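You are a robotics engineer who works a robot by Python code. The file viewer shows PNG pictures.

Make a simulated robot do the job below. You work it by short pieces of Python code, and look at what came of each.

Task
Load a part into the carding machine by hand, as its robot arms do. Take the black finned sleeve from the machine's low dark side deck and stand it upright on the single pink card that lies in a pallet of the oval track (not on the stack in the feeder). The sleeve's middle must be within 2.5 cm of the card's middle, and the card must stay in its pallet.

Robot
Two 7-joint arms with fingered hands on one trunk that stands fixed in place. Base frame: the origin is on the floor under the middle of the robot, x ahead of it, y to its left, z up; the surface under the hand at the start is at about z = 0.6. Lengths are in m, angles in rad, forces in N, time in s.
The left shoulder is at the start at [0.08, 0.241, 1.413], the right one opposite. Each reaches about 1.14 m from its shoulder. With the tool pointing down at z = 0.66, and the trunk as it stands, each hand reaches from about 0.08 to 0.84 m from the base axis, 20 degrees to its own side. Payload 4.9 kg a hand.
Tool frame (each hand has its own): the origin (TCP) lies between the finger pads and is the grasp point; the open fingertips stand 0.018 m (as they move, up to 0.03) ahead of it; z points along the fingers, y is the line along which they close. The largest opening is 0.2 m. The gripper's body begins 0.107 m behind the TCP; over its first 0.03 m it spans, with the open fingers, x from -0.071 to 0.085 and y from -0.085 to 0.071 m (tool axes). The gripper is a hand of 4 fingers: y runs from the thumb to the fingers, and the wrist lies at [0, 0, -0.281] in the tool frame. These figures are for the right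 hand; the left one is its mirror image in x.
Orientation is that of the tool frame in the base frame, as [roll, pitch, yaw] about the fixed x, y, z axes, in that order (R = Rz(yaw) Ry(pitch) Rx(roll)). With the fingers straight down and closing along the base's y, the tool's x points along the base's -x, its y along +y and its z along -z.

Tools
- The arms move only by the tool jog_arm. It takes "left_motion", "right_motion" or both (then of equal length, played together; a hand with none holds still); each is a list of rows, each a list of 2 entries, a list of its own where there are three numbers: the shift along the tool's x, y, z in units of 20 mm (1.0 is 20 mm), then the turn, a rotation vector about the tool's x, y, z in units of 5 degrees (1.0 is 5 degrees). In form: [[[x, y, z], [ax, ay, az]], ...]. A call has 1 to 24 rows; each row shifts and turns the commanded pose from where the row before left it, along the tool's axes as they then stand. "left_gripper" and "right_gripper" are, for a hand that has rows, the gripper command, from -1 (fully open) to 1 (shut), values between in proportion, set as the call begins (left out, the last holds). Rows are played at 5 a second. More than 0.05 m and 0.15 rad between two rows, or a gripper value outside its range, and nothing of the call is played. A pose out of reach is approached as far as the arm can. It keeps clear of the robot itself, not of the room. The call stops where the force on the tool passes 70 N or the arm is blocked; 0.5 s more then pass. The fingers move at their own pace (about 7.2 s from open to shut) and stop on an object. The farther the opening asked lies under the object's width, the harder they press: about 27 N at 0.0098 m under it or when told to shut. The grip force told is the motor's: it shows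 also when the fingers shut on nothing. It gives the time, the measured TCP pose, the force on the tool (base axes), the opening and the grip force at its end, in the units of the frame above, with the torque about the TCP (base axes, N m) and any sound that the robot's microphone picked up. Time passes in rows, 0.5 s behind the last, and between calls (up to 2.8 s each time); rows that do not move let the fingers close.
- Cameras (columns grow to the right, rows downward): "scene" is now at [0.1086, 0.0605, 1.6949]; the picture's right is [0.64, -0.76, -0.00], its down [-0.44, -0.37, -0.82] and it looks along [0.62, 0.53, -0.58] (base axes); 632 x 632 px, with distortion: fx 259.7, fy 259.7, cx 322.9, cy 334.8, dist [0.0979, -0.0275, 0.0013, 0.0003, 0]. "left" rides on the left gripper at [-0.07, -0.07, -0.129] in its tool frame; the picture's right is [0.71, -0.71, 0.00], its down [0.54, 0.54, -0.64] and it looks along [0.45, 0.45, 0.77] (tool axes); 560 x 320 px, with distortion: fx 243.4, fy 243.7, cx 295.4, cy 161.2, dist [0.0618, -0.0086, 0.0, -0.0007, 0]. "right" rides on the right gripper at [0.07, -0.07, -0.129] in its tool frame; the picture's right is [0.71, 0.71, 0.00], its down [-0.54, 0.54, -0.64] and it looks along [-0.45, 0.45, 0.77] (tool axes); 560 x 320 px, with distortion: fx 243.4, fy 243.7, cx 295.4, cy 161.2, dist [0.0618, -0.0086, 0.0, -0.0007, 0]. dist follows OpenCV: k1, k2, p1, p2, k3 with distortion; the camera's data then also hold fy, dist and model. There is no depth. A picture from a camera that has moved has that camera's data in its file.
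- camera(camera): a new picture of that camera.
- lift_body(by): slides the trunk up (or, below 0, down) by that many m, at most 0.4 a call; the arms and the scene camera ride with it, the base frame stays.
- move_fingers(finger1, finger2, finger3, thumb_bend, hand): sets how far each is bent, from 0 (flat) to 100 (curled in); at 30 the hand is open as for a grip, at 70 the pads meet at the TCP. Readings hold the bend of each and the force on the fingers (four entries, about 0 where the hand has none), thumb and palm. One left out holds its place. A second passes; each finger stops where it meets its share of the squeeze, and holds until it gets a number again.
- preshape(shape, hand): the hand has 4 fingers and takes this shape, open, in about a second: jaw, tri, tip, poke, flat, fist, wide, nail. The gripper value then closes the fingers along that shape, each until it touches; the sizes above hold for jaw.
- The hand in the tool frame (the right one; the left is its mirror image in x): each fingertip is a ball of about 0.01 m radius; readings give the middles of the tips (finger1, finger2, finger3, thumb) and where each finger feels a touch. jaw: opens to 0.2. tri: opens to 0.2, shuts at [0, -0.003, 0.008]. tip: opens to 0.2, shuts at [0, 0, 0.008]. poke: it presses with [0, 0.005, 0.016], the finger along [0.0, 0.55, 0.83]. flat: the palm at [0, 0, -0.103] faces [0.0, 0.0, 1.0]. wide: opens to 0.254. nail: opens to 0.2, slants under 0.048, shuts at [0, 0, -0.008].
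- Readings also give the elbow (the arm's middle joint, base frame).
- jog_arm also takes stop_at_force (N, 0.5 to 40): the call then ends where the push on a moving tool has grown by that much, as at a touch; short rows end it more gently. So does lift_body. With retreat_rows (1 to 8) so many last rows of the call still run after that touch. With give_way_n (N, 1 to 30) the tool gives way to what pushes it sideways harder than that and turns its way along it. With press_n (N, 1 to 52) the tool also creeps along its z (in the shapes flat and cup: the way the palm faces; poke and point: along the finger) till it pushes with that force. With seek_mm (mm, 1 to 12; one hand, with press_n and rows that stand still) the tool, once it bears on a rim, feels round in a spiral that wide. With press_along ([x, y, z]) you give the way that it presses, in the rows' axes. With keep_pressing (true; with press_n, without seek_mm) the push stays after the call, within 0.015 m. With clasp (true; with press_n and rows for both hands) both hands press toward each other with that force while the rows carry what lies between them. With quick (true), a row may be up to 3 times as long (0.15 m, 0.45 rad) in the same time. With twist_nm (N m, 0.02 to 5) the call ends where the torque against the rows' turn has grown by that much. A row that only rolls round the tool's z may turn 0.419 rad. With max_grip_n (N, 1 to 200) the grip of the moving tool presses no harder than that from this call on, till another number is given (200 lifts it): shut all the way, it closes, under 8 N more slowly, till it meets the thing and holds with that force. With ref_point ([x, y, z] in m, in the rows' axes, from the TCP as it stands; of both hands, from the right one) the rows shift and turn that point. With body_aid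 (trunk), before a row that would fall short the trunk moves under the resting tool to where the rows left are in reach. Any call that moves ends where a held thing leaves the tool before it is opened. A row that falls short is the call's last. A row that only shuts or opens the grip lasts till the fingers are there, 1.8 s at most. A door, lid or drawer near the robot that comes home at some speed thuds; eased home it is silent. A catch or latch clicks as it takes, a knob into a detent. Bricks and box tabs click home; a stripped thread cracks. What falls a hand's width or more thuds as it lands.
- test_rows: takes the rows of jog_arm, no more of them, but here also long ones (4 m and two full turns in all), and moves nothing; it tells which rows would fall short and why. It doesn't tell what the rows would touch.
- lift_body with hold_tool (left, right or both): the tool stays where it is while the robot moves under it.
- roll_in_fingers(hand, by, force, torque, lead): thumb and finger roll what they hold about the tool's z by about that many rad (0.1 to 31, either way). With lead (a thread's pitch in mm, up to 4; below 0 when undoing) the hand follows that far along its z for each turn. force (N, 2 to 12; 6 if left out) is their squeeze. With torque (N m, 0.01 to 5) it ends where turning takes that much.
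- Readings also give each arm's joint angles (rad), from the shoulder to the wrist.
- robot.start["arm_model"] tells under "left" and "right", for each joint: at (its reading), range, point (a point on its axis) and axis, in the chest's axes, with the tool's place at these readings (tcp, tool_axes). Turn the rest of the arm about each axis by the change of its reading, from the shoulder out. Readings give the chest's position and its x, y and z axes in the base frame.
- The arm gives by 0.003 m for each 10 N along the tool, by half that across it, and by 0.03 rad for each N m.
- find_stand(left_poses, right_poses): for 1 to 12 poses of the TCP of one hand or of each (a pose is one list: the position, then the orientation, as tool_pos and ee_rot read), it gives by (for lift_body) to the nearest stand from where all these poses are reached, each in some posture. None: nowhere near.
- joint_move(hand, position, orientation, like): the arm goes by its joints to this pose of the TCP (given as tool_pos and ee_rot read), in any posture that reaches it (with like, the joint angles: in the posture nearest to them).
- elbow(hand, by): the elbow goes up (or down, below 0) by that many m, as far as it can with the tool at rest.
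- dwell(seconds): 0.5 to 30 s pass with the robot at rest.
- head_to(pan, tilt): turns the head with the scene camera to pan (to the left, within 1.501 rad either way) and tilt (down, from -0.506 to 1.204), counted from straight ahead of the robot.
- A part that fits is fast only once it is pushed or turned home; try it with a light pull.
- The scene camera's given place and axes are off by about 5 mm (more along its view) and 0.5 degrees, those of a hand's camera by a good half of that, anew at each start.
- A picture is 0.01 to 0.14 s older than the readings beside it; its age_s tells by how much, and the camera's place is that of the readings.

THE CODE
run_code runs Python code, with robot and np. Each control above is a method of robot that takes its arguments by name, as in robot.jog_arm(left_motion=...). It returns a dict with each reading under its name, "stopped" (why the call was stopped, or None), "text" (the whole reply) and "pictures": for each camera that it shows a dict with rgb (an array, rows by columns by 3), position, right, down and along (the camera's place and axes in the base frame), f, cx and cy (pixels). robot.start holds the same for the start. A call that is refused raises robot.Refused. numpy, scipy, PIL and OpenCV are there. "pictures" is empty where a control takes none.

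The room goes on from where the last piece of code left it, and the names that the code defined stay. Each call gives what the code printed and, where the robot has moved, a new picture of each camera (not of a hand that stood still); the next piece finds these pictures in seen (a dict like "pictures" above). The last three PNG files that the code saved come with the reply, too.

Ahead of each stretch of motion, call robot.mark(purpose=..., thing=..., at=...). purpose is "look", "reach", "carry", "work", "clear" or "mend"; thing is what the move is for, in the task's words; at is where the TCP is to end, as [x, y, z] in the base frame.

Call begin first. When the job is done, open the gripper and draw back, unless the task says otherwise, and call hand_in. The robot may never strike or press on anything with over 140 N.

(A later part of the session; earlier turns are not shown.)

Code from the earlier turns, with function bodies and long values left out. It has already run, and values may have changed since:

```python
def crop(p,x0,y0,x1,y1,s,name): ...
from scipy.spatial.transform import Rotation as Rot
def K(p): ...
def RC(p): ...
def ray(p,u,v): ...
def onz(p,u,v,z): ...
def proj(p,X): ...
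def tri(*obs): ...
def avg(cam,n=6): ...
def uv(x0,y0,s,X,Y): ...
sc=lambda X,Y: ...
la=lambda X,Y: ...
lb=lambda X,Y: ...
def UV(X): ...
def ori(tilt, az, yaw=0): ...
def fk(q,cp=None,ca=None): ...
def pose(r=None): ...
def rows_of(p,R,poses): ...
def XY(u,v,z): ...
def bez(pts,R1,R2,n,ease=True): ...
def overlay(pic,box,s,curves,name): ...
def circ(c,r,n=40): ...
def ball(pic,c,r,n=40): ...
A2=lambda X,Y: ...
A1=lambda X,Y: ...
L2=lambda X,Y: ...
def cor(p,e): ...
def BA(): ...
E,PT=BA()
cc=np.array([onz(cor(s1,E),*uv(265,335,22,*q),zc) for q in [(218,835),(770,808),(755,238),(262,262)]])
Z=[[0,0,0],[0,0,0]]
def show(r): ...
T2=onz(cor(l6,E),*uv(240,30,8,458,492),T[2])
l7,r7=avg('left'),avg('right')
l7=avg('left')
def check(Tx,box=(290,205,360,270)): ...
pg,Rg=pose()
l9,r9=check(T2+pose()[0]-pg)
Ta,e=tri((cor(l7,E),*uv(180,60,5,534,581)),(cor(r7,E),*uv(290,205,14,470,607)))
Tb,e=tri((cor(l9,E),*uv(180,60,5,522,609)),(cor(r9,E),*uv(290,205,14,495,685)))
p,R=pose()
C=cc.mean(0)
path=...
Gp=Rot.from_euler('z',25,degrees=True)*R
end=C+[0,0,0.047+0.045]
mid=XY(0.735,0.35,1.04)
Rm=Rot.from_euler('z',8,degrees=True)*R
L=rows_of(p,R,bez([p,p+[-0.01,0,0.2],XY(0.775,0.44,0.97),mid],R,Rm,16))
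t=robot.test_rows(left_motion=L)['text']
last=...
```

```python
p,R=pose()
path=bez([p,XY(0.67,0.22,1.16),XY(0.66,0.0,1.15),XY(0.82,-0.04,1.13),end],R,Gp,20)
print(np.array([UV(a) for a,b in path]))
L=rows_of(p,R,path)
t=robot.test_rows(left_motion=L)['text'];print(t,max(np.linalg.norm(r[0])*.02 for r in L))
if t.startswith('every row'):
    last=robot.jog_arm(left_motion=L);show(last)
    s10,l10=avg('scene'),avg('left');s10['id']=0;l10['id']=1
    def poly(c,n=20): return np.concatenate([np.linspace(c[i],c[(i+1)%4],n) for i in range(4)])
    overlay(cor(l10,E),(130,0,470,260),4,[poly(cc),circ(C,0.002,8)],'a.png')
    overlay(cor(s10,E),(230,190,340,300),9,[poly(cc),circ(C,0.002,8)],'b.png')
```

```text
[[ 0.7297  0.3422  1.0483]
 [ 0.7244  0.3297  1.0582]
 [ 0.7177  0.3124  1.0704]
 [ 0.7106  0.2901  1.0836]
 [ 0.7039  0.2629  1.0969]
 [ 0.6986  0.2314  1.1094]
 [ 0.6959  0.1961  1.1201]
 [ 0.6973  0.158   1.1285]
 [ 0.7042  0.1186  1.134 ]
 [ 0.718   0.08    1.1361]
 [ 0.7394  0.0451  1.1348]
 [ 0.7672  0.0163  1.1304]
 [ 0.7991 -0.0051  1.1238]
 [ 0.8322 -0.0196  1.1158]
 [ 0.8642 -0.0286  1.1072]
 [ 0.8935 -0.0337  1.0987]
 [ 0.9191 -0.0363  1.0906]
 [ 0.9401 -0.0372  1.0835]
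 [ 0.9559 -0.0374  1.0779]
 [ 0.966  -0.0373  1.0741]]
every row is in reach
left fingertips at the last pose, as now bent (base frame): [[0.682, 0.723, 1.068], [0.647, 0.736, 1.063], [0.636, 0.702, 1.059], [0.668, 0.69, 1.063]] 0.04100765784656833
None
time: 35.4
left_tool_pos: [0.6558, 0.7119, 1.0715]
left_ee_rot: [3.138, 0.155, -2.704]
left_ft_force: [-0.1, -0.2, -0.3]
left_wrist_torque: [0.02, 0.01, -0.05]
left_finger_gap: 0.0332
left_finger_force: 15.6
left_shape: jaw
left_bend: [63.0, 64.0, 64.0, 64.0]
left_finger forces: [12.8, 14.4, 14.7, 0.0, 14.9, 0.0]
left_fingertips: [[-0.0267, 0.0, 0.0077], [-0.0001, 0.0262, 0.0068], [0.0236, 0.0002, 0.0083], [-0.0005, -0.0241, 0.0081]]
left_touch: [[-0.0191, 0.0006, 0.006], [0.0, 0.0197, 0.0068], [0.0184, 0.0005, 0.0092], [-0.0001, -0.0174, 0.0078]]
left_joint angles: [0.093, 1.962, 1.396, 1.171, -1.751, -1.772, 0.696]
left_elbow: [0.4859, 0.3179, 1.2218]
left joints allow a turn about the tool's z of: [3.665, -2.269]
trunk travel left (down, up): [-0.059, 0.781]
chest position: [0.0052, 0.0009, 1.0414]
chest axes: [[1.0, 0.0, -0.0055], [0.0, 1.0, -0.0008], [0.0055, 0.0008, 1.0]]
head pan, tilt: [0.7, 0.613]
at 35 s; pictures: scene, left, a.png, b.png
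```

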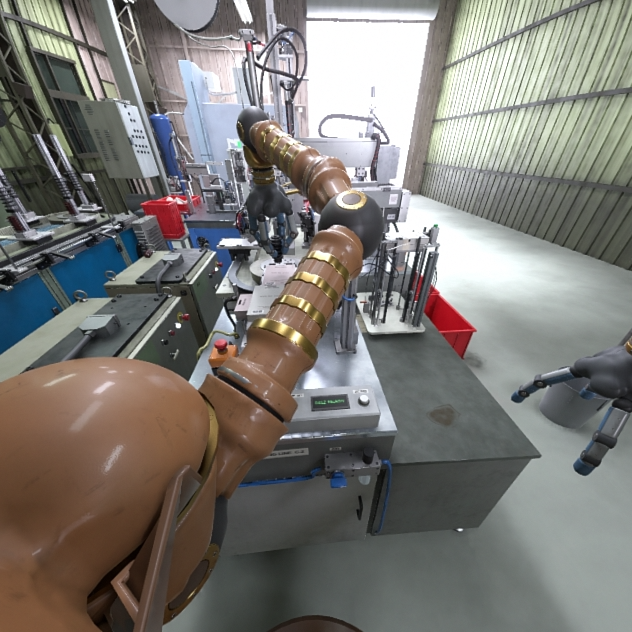

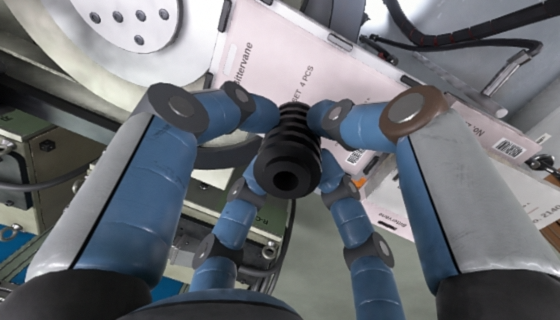

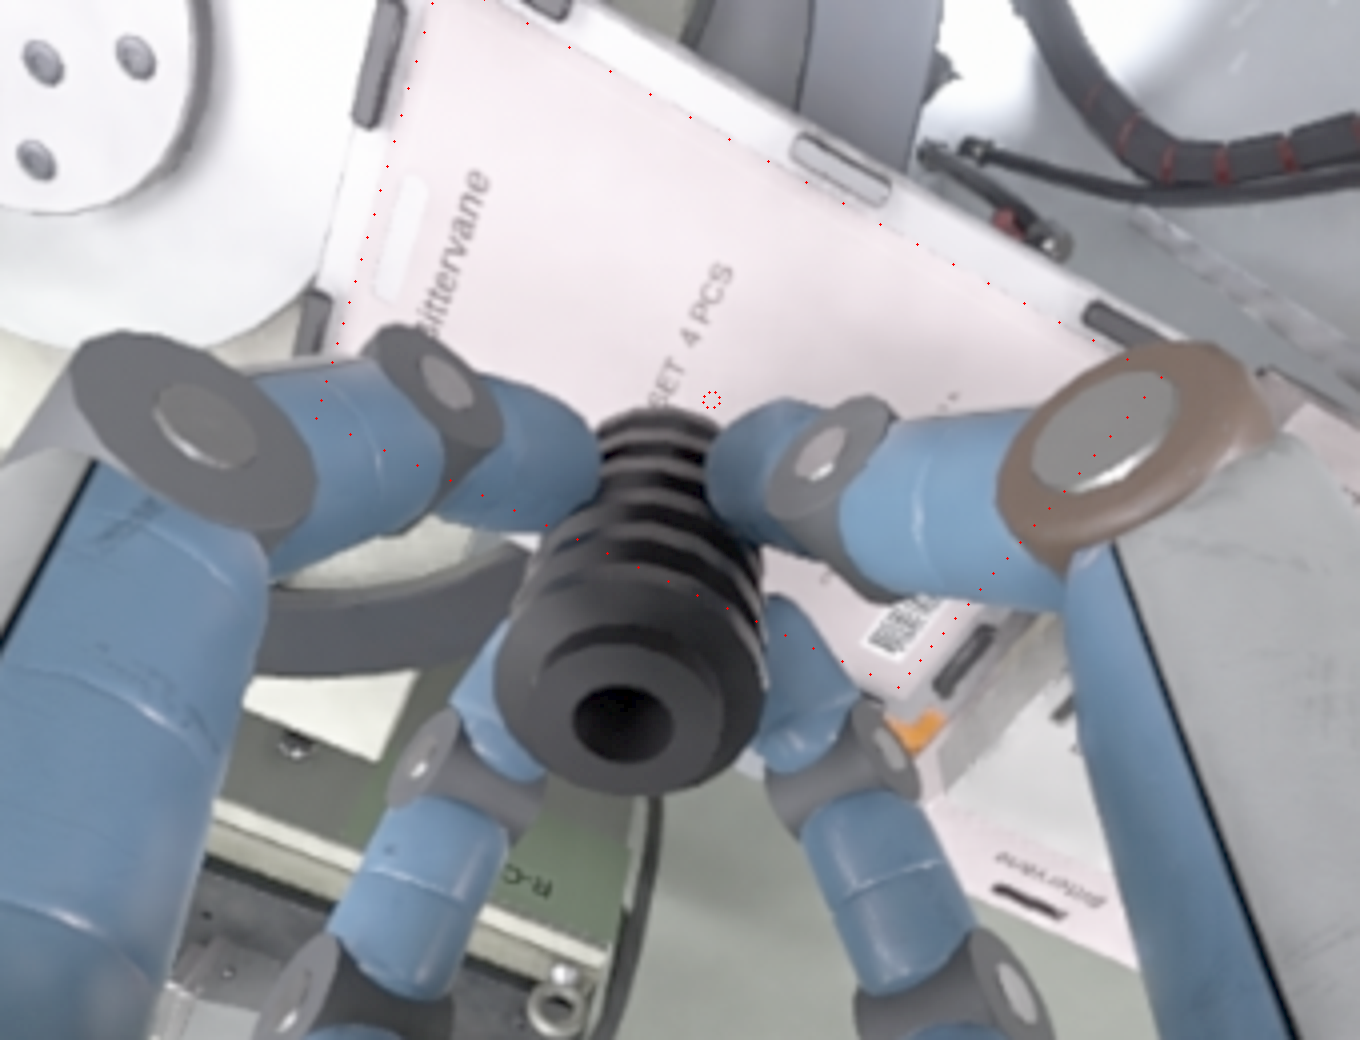

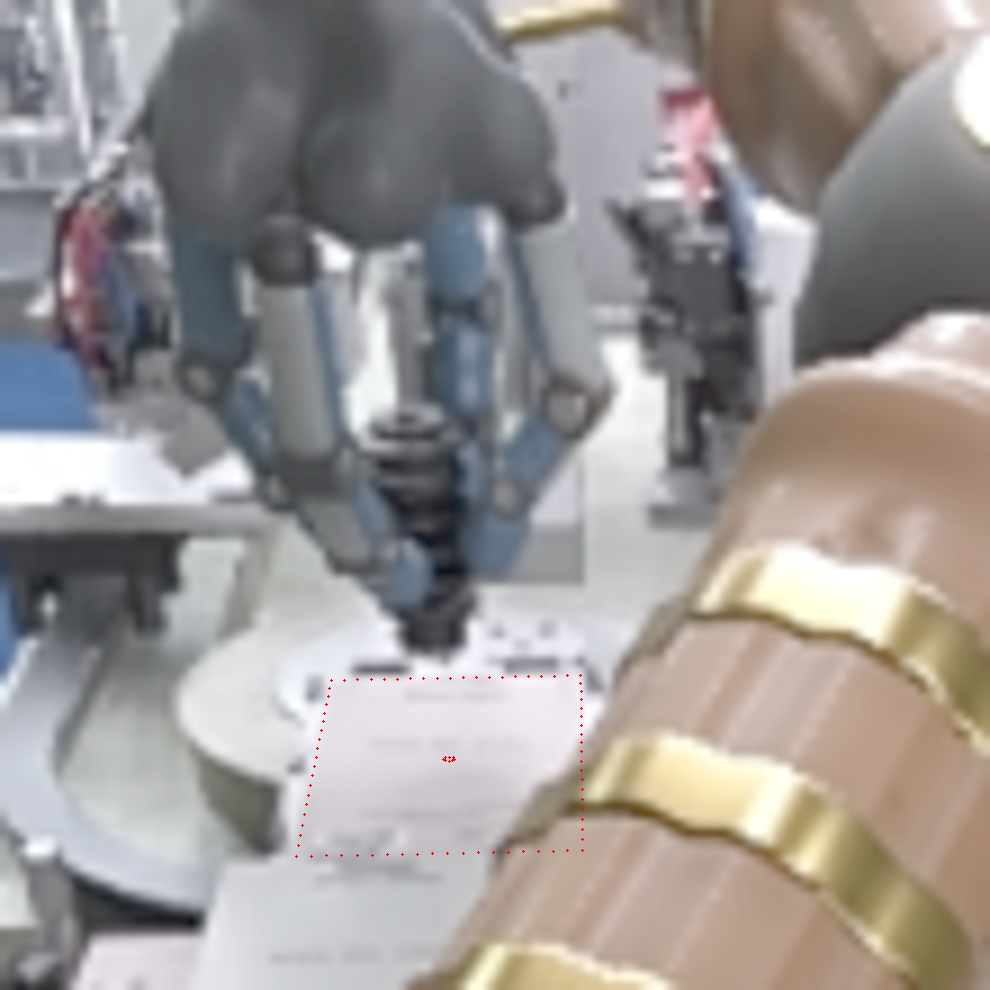

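```python
p,R=pose()
ctr=R.apply([-0.0012,0.001,0.008])
tgt=np.array([C[0]-ctr[0],C[1]-ctr[1],C[2]+0.0452]);print(tgt)
path=bez([p,tgt+[0,0,0.02],tgt+[0,0,0.005]],R,R,8,ease=False)+[(tgt+[0,0,0.005-0.0012*i],R) for i in range(1,11)]
robot.mark(purpose='carry',thing='black finned sleeve',at=tgt.tolist())
last=robot.jog_arm(left_motion=rows_of(p,R,path),stop_at_force=2.5);show(last)
s11,l11=avg('scene'),avg('left');s11['id']=0;l11['id']=1
cs=[poly(cc),circ(C,0.012),circ(C+[0,0,0.08],0.0125)]
overlay(cor(l11,E),(130,0,470,260),4,cs,'a.png')
overlay(cor(s11,E),(245,225,315,295),14,cs,'b.png')
```

```text
[0.6549 0.7075 1.0273]
stopped in row 11 (left hand): the force on the tool changed by as much as was asked; the commanded pose now lies on the row's line, as far along as the tool got
time: 38.2
left_tool_pos: [0.6569, 0.7074, 1.0325]
left_ee_rot: [3.139, 0.151, -2.705]
left_ft_force: [0.1, -0.8, 0.7]
left_wrist_torque: [0.0, 0.02, -0.01]
left_finger_gap: 0.0331
left_finger_force: 17.7
left_shape: jaw
left_bend: [64.0, 64.0, 64.0, 63.0]
left_finger forces: [15.0, 16.3, 16.8, 0.1, 17.3, 0.0]
left_fingertips: [[-0.0267, 0.0, 0.0077], [-0.0001, 0.0262, 0.0068], [0.0236, 0.0002, 0.0083], [0.0001, -0.0242, 0.0075]]
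left_touch: [[-0.0196, -0.0005, 0.0055], [-0.0002, 0.0209, 0.0069], [0.0182, 0.0, 0.009], [-0.0003, -0.0187, 0.0065]]
left_joint angles: [0.058, 1.92, 1.415, 1.253, -1.735, -1.723, 0.66]
left_elbow: [0.4967, 0.3042, 1.1994]
left joints allow a turn about the tool's z of: [3.665, -2.269]
trunk travel left (down, up): [-0.059, 0.781]
chest position: [0.0056, 0.0004, 1.0398]
chest axes: [[1.0, 0.0, -0.0054], [0.0, 1.0, -0.0007], [0.0054, 0.0007, 1.0]]
head pan, tilt: [0.7, 0.613]
stopped in row 11 (left hand): the force on the tool changed by as much as was asked; the commanded pose now lies on the row's line, as far along as the tool got
at 38 s; pictures: scene, left, a.png, b.png
```

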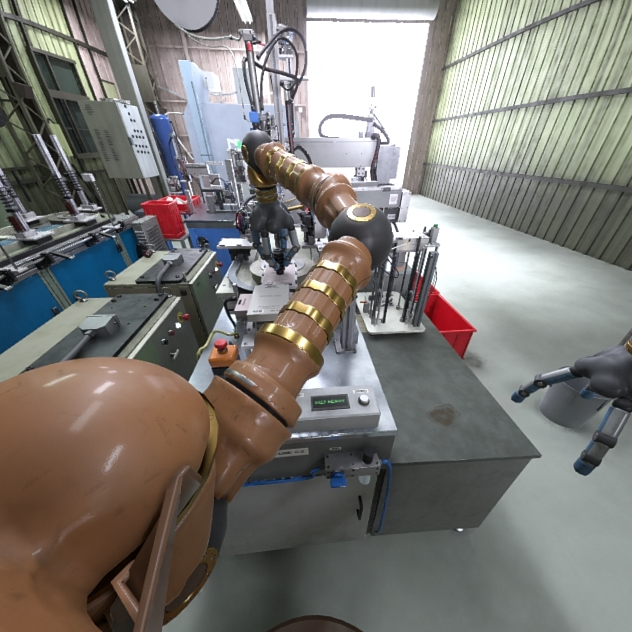

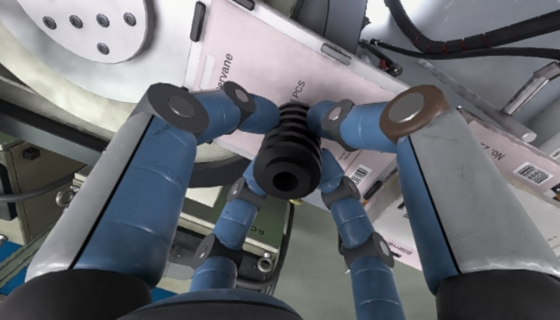

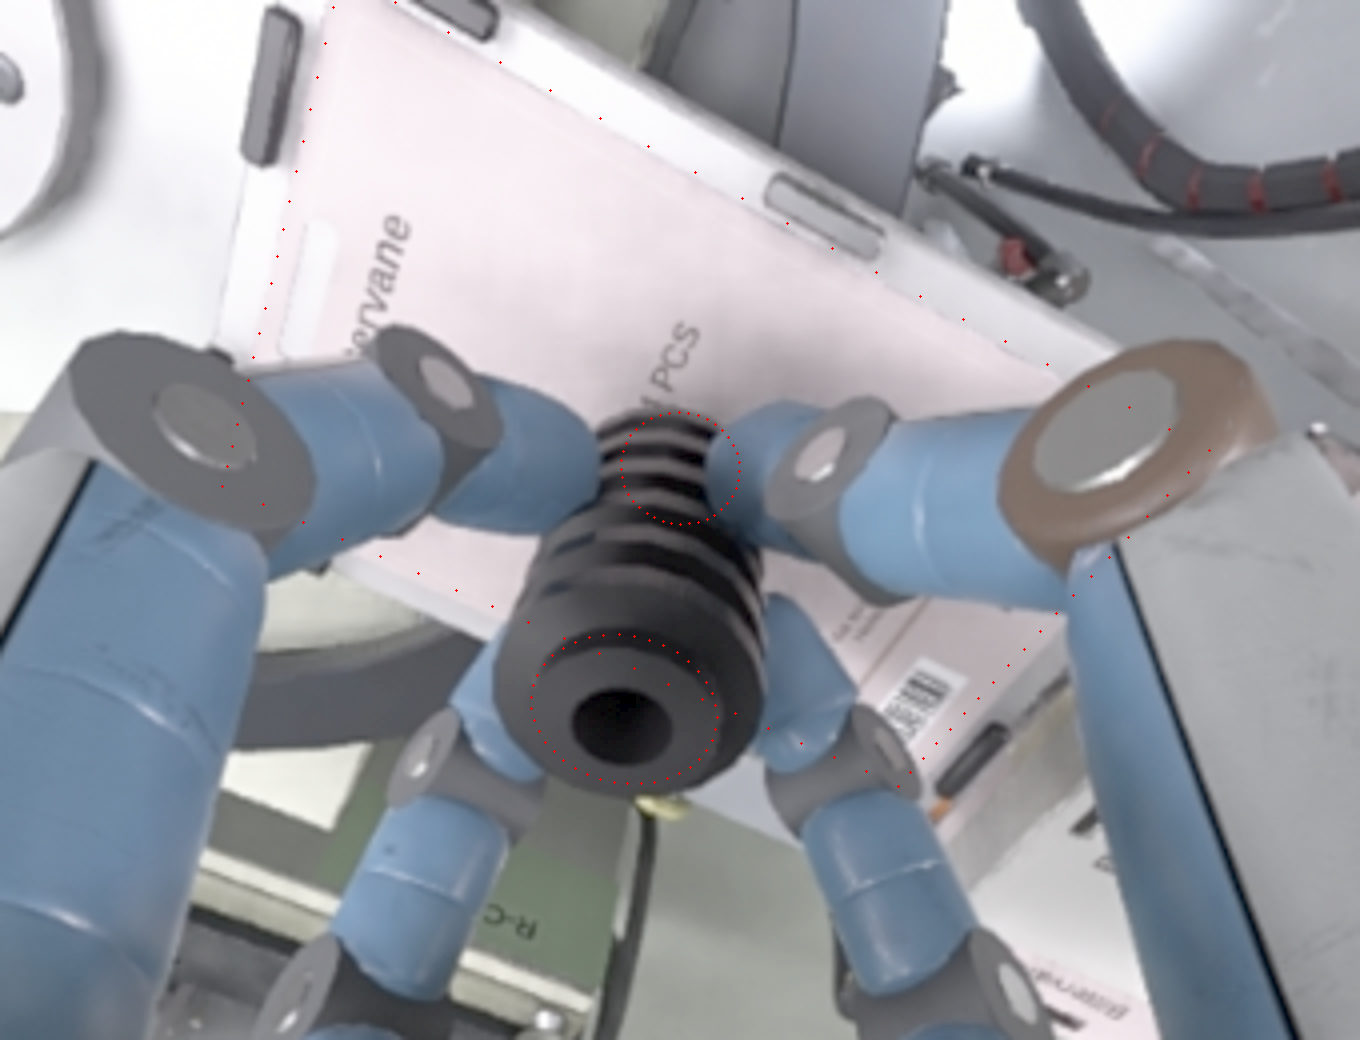

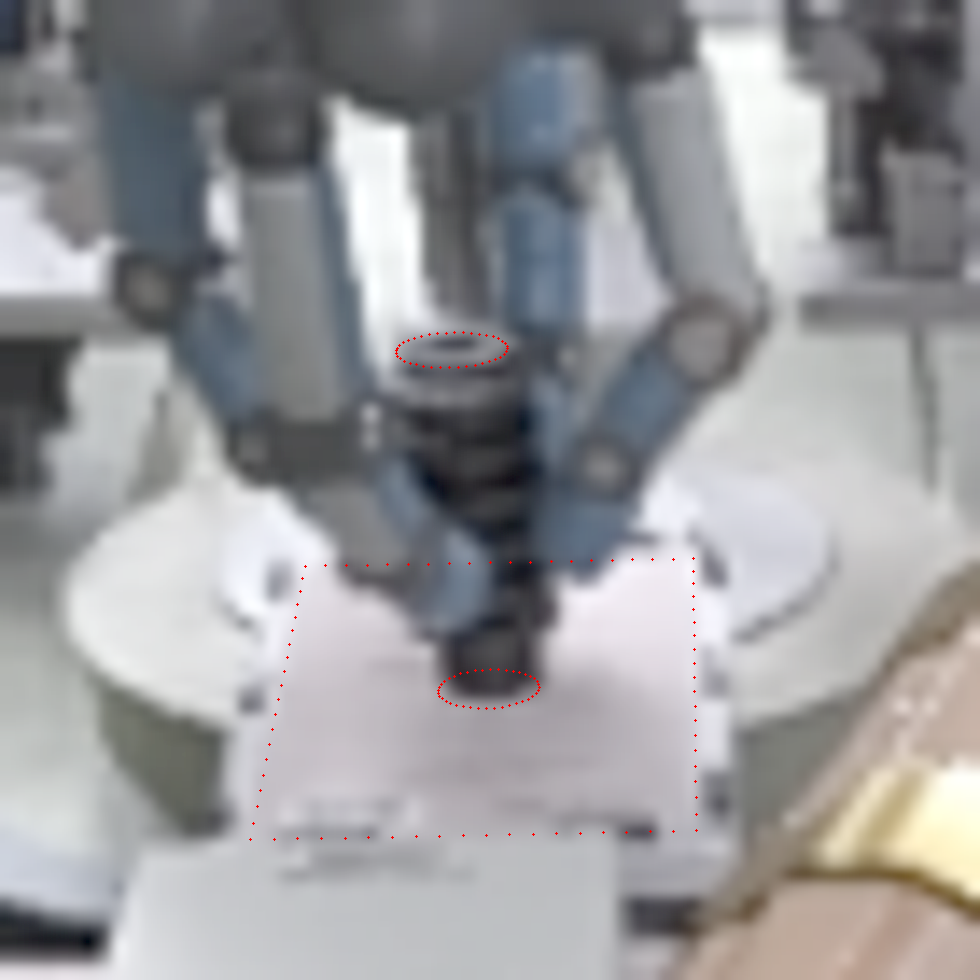

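```python
p,R=pose()
away=XY(0.86,-0.05,1.22)
robot.mark(purpose='clear',thing='black finned sleeve',at=away.tolist())
last=robot.jog_arm(left_motion=[Z],left_gripper=0.25);show(last)
s12,l12=avg('scene'),avg('left');s12['id']=0;l12['id']=1
overlay(cor(l12,E),(130,0,470,260),4,cs,'a.png')
overlay(cor(s12,E),(245,225,315,295),14,cs,'b.png')
```

```text
None
time: 39.6
left_tool_pos: [0.657, 0.7074, 1.0322]
left_ee_rot: [3.14, 0.154, -2.703]
left_ft_force: [0.7, -0.1, -0.1]
left_mean force: [0.14, 0.07, 0.78]
left_wrist_torque: [0.0, -0.04, -0.01]
left_finger_gap: 0.0758
left_finger_force: 0.1
left_shape: jaw
left_bend: [55.0, 55.0, 55.0, 55.0]
left_finger forces: [0.0, 0.1, 0.1, 0.1, 0.0, 0.0]
left_fingertips: [[-0.0487, -0.0005, 0.0077], [0.0003, 0.0473, 0.0082], [0.0471, 0.0, 0.0077], [-0.0002, -0.0472, 0.0076]]
left_joint angles: [0.058, 1.92, 1.415, 1.255, -1.735, -1.723, 0.66]
left_elbow: [0.4967, 0.3042, 1.1994]
left joints allow a turn about the tool's z of: [3.665, -2.269]
trunk travel left (down, up): [-0.059, 0.781]
chest position: [0.0057, 0.0004, 1.0398]
chest axes: [[1.0, 0.0, -0.0055], [0.0, 1.0, -0.0008], [0.0055, 0.0008, 1.0]]
head pan, tilt: [0.7, 0.613]
at 40 s; pictures: scene, left, a.png, b.png
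```

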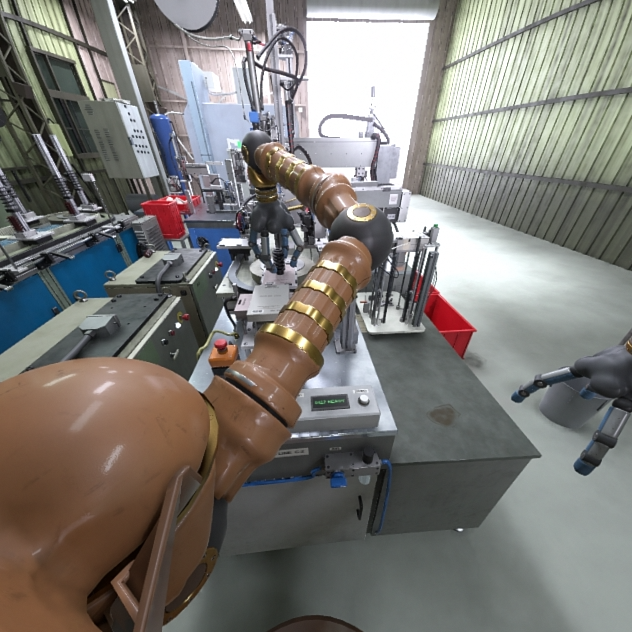

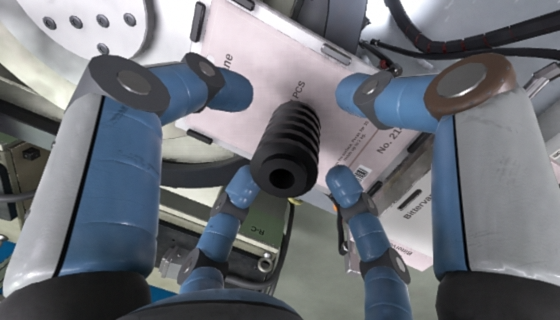

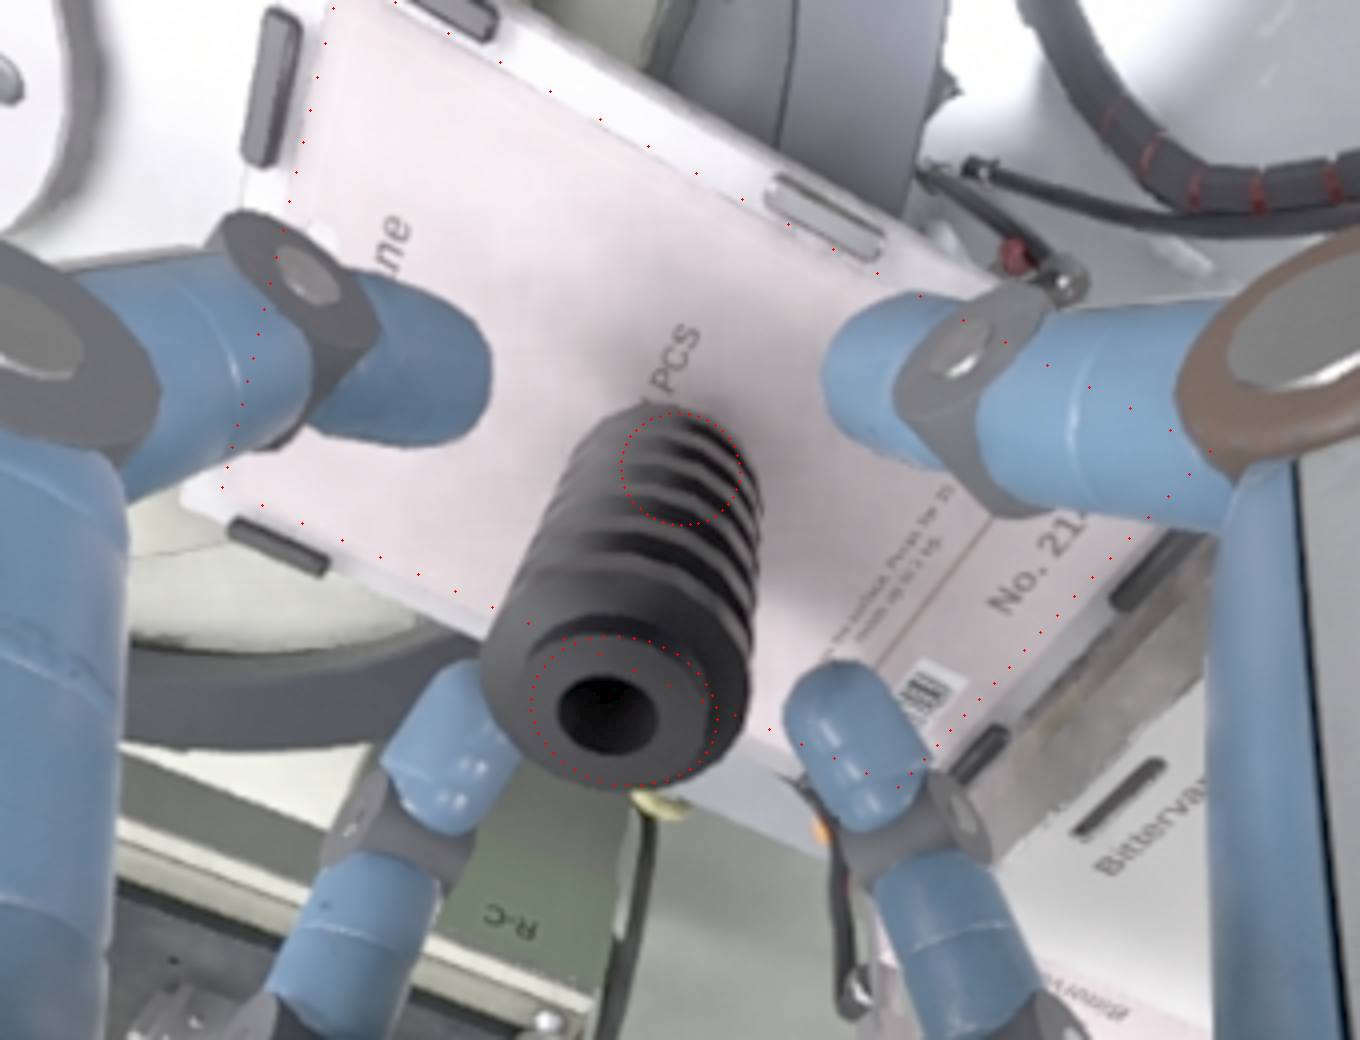

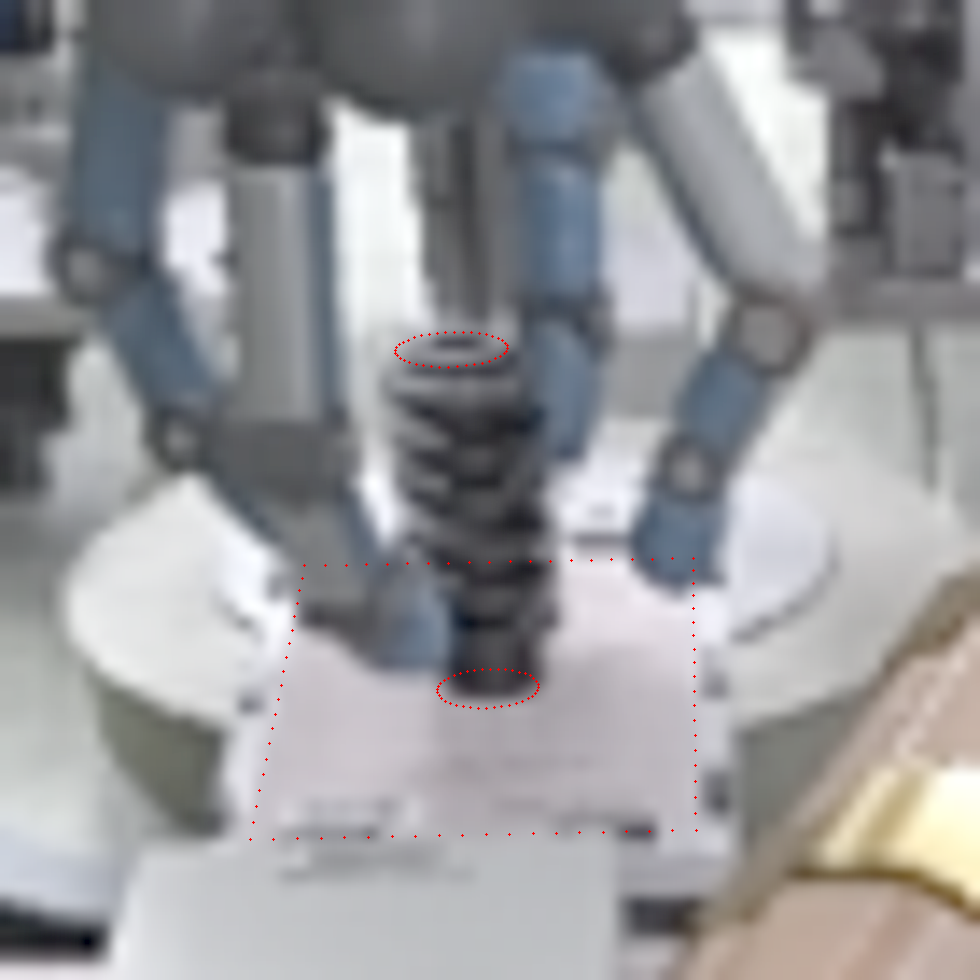

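```python
p,R=pose()
L=rows_of(p,R,bez([p,p+[0,0,0.1],p+[0,0,0.17],away],R,R,13))
t=robot.test_rows(left_motion=L)['text'];print(t)
if t.startswith('every row'):
    last=robot.jog_arm(left_motion=L,left_gripper=-0.5);show(last)
    s13,l13=avg('scene'),avg('left');s13['id']=0;l13['id']=1
    overlay(cor(l13,E),(100,0,400,200),4,cs,'a.png')
    overlay(cor(s13,E),(245,225,315,295),14,cs,'b.png')
    Tf,e=tri((cor(l12,E),*uv(130,0,4,607,715)),(cor(s12,E),*uv(245,225,14,457,343)))
    print('sleeve top',Tf,e,'off card middle',np.linalg.norm((Tf-C)[:2]))
```

```text
every row is in reach
left fingertips at the last pose, as now bent (base frame): [[0.615, 0.664, 1.218], [0.552, 0.687, 1.21], [0.53, 0.625, 1.203], [0.592, 0.602, 1.21]]
None
time: 42.8
left_tool_pos: [0.572, 0.6444, 1.2184]
left_ee_rot: [3.14, 0.154, -2.703]
left_ft_force: [0.2, 0.2, -0.3]
left_wrist_torque: [-0.01, -0.05, 0.0]
left_finger_gap: 0.1488
left_finger_force: 0.0
left_shape: jaw
left_bend: [40.0, 40.0, 40.0, 40.0]
left_finger forces: [0.1, 0.0, 0.0, 0.1, 0.0, 0.0]
left_fingertips: [[-0.0842, 0.0002, 0.008], [0.0007, 0.0845, 0.0083], [0.0834, 0.0004, 0.0085], [-0.0004, -0.0858, 0.0081]]
left_joint angles: [-0.026, 2.149, 1.216, 1.255, -1.925, -1.946, 0.613]
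left_elbow: [0.4465, 0.2722, 1.2987]
left joints allow a turn about the tool's z of: [3.491, -2.269]
trunk travel left (down, up): [-0.059, 0.781]
chest position: [0.0054, 0.0002, 1.0394]
chest axes: [[1.0, 0.0, -0.0052], [0.0, 1.0, -0.0005], [0.0052, 0.0005, 1.0]]
head pan, tilt: [0.7, 0.613]
sleeve top [0.6587 0.7105 1.0633] [0.0007, 0.0007] off card middle 0.002256709089026646
at 43 s; pictures: scene, left, a.png, b.png
```

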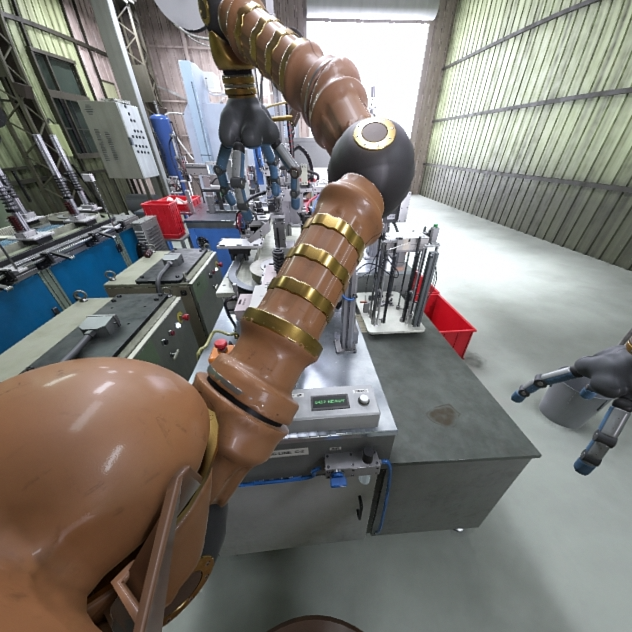

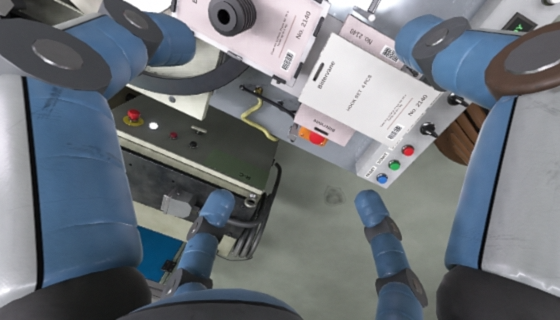

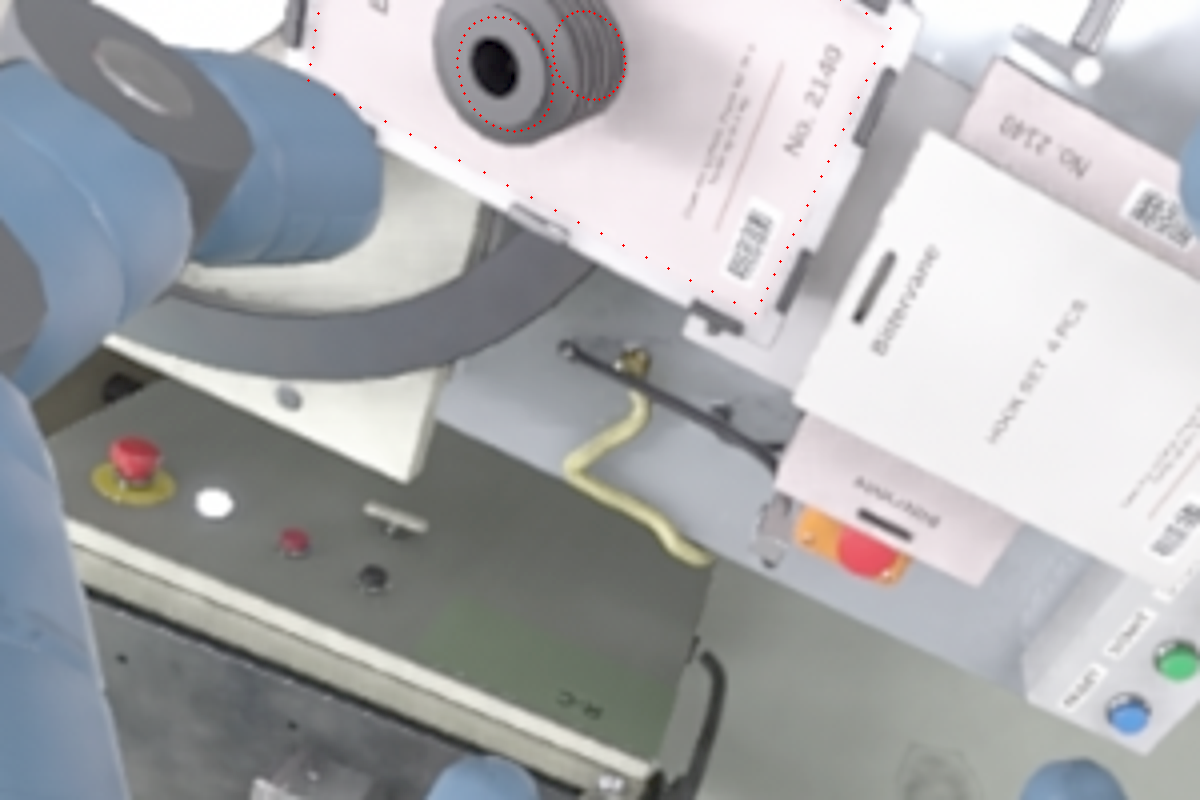

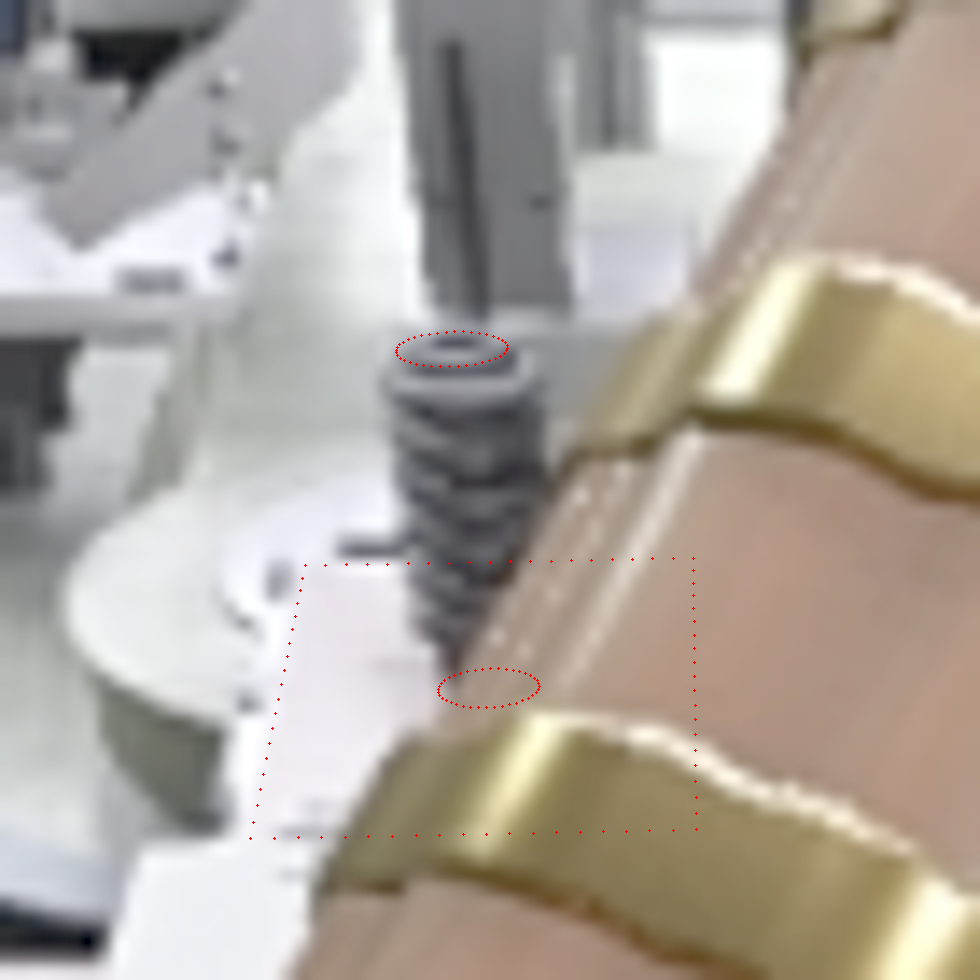

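Request:
hand_in()

```text
Handed in.
```

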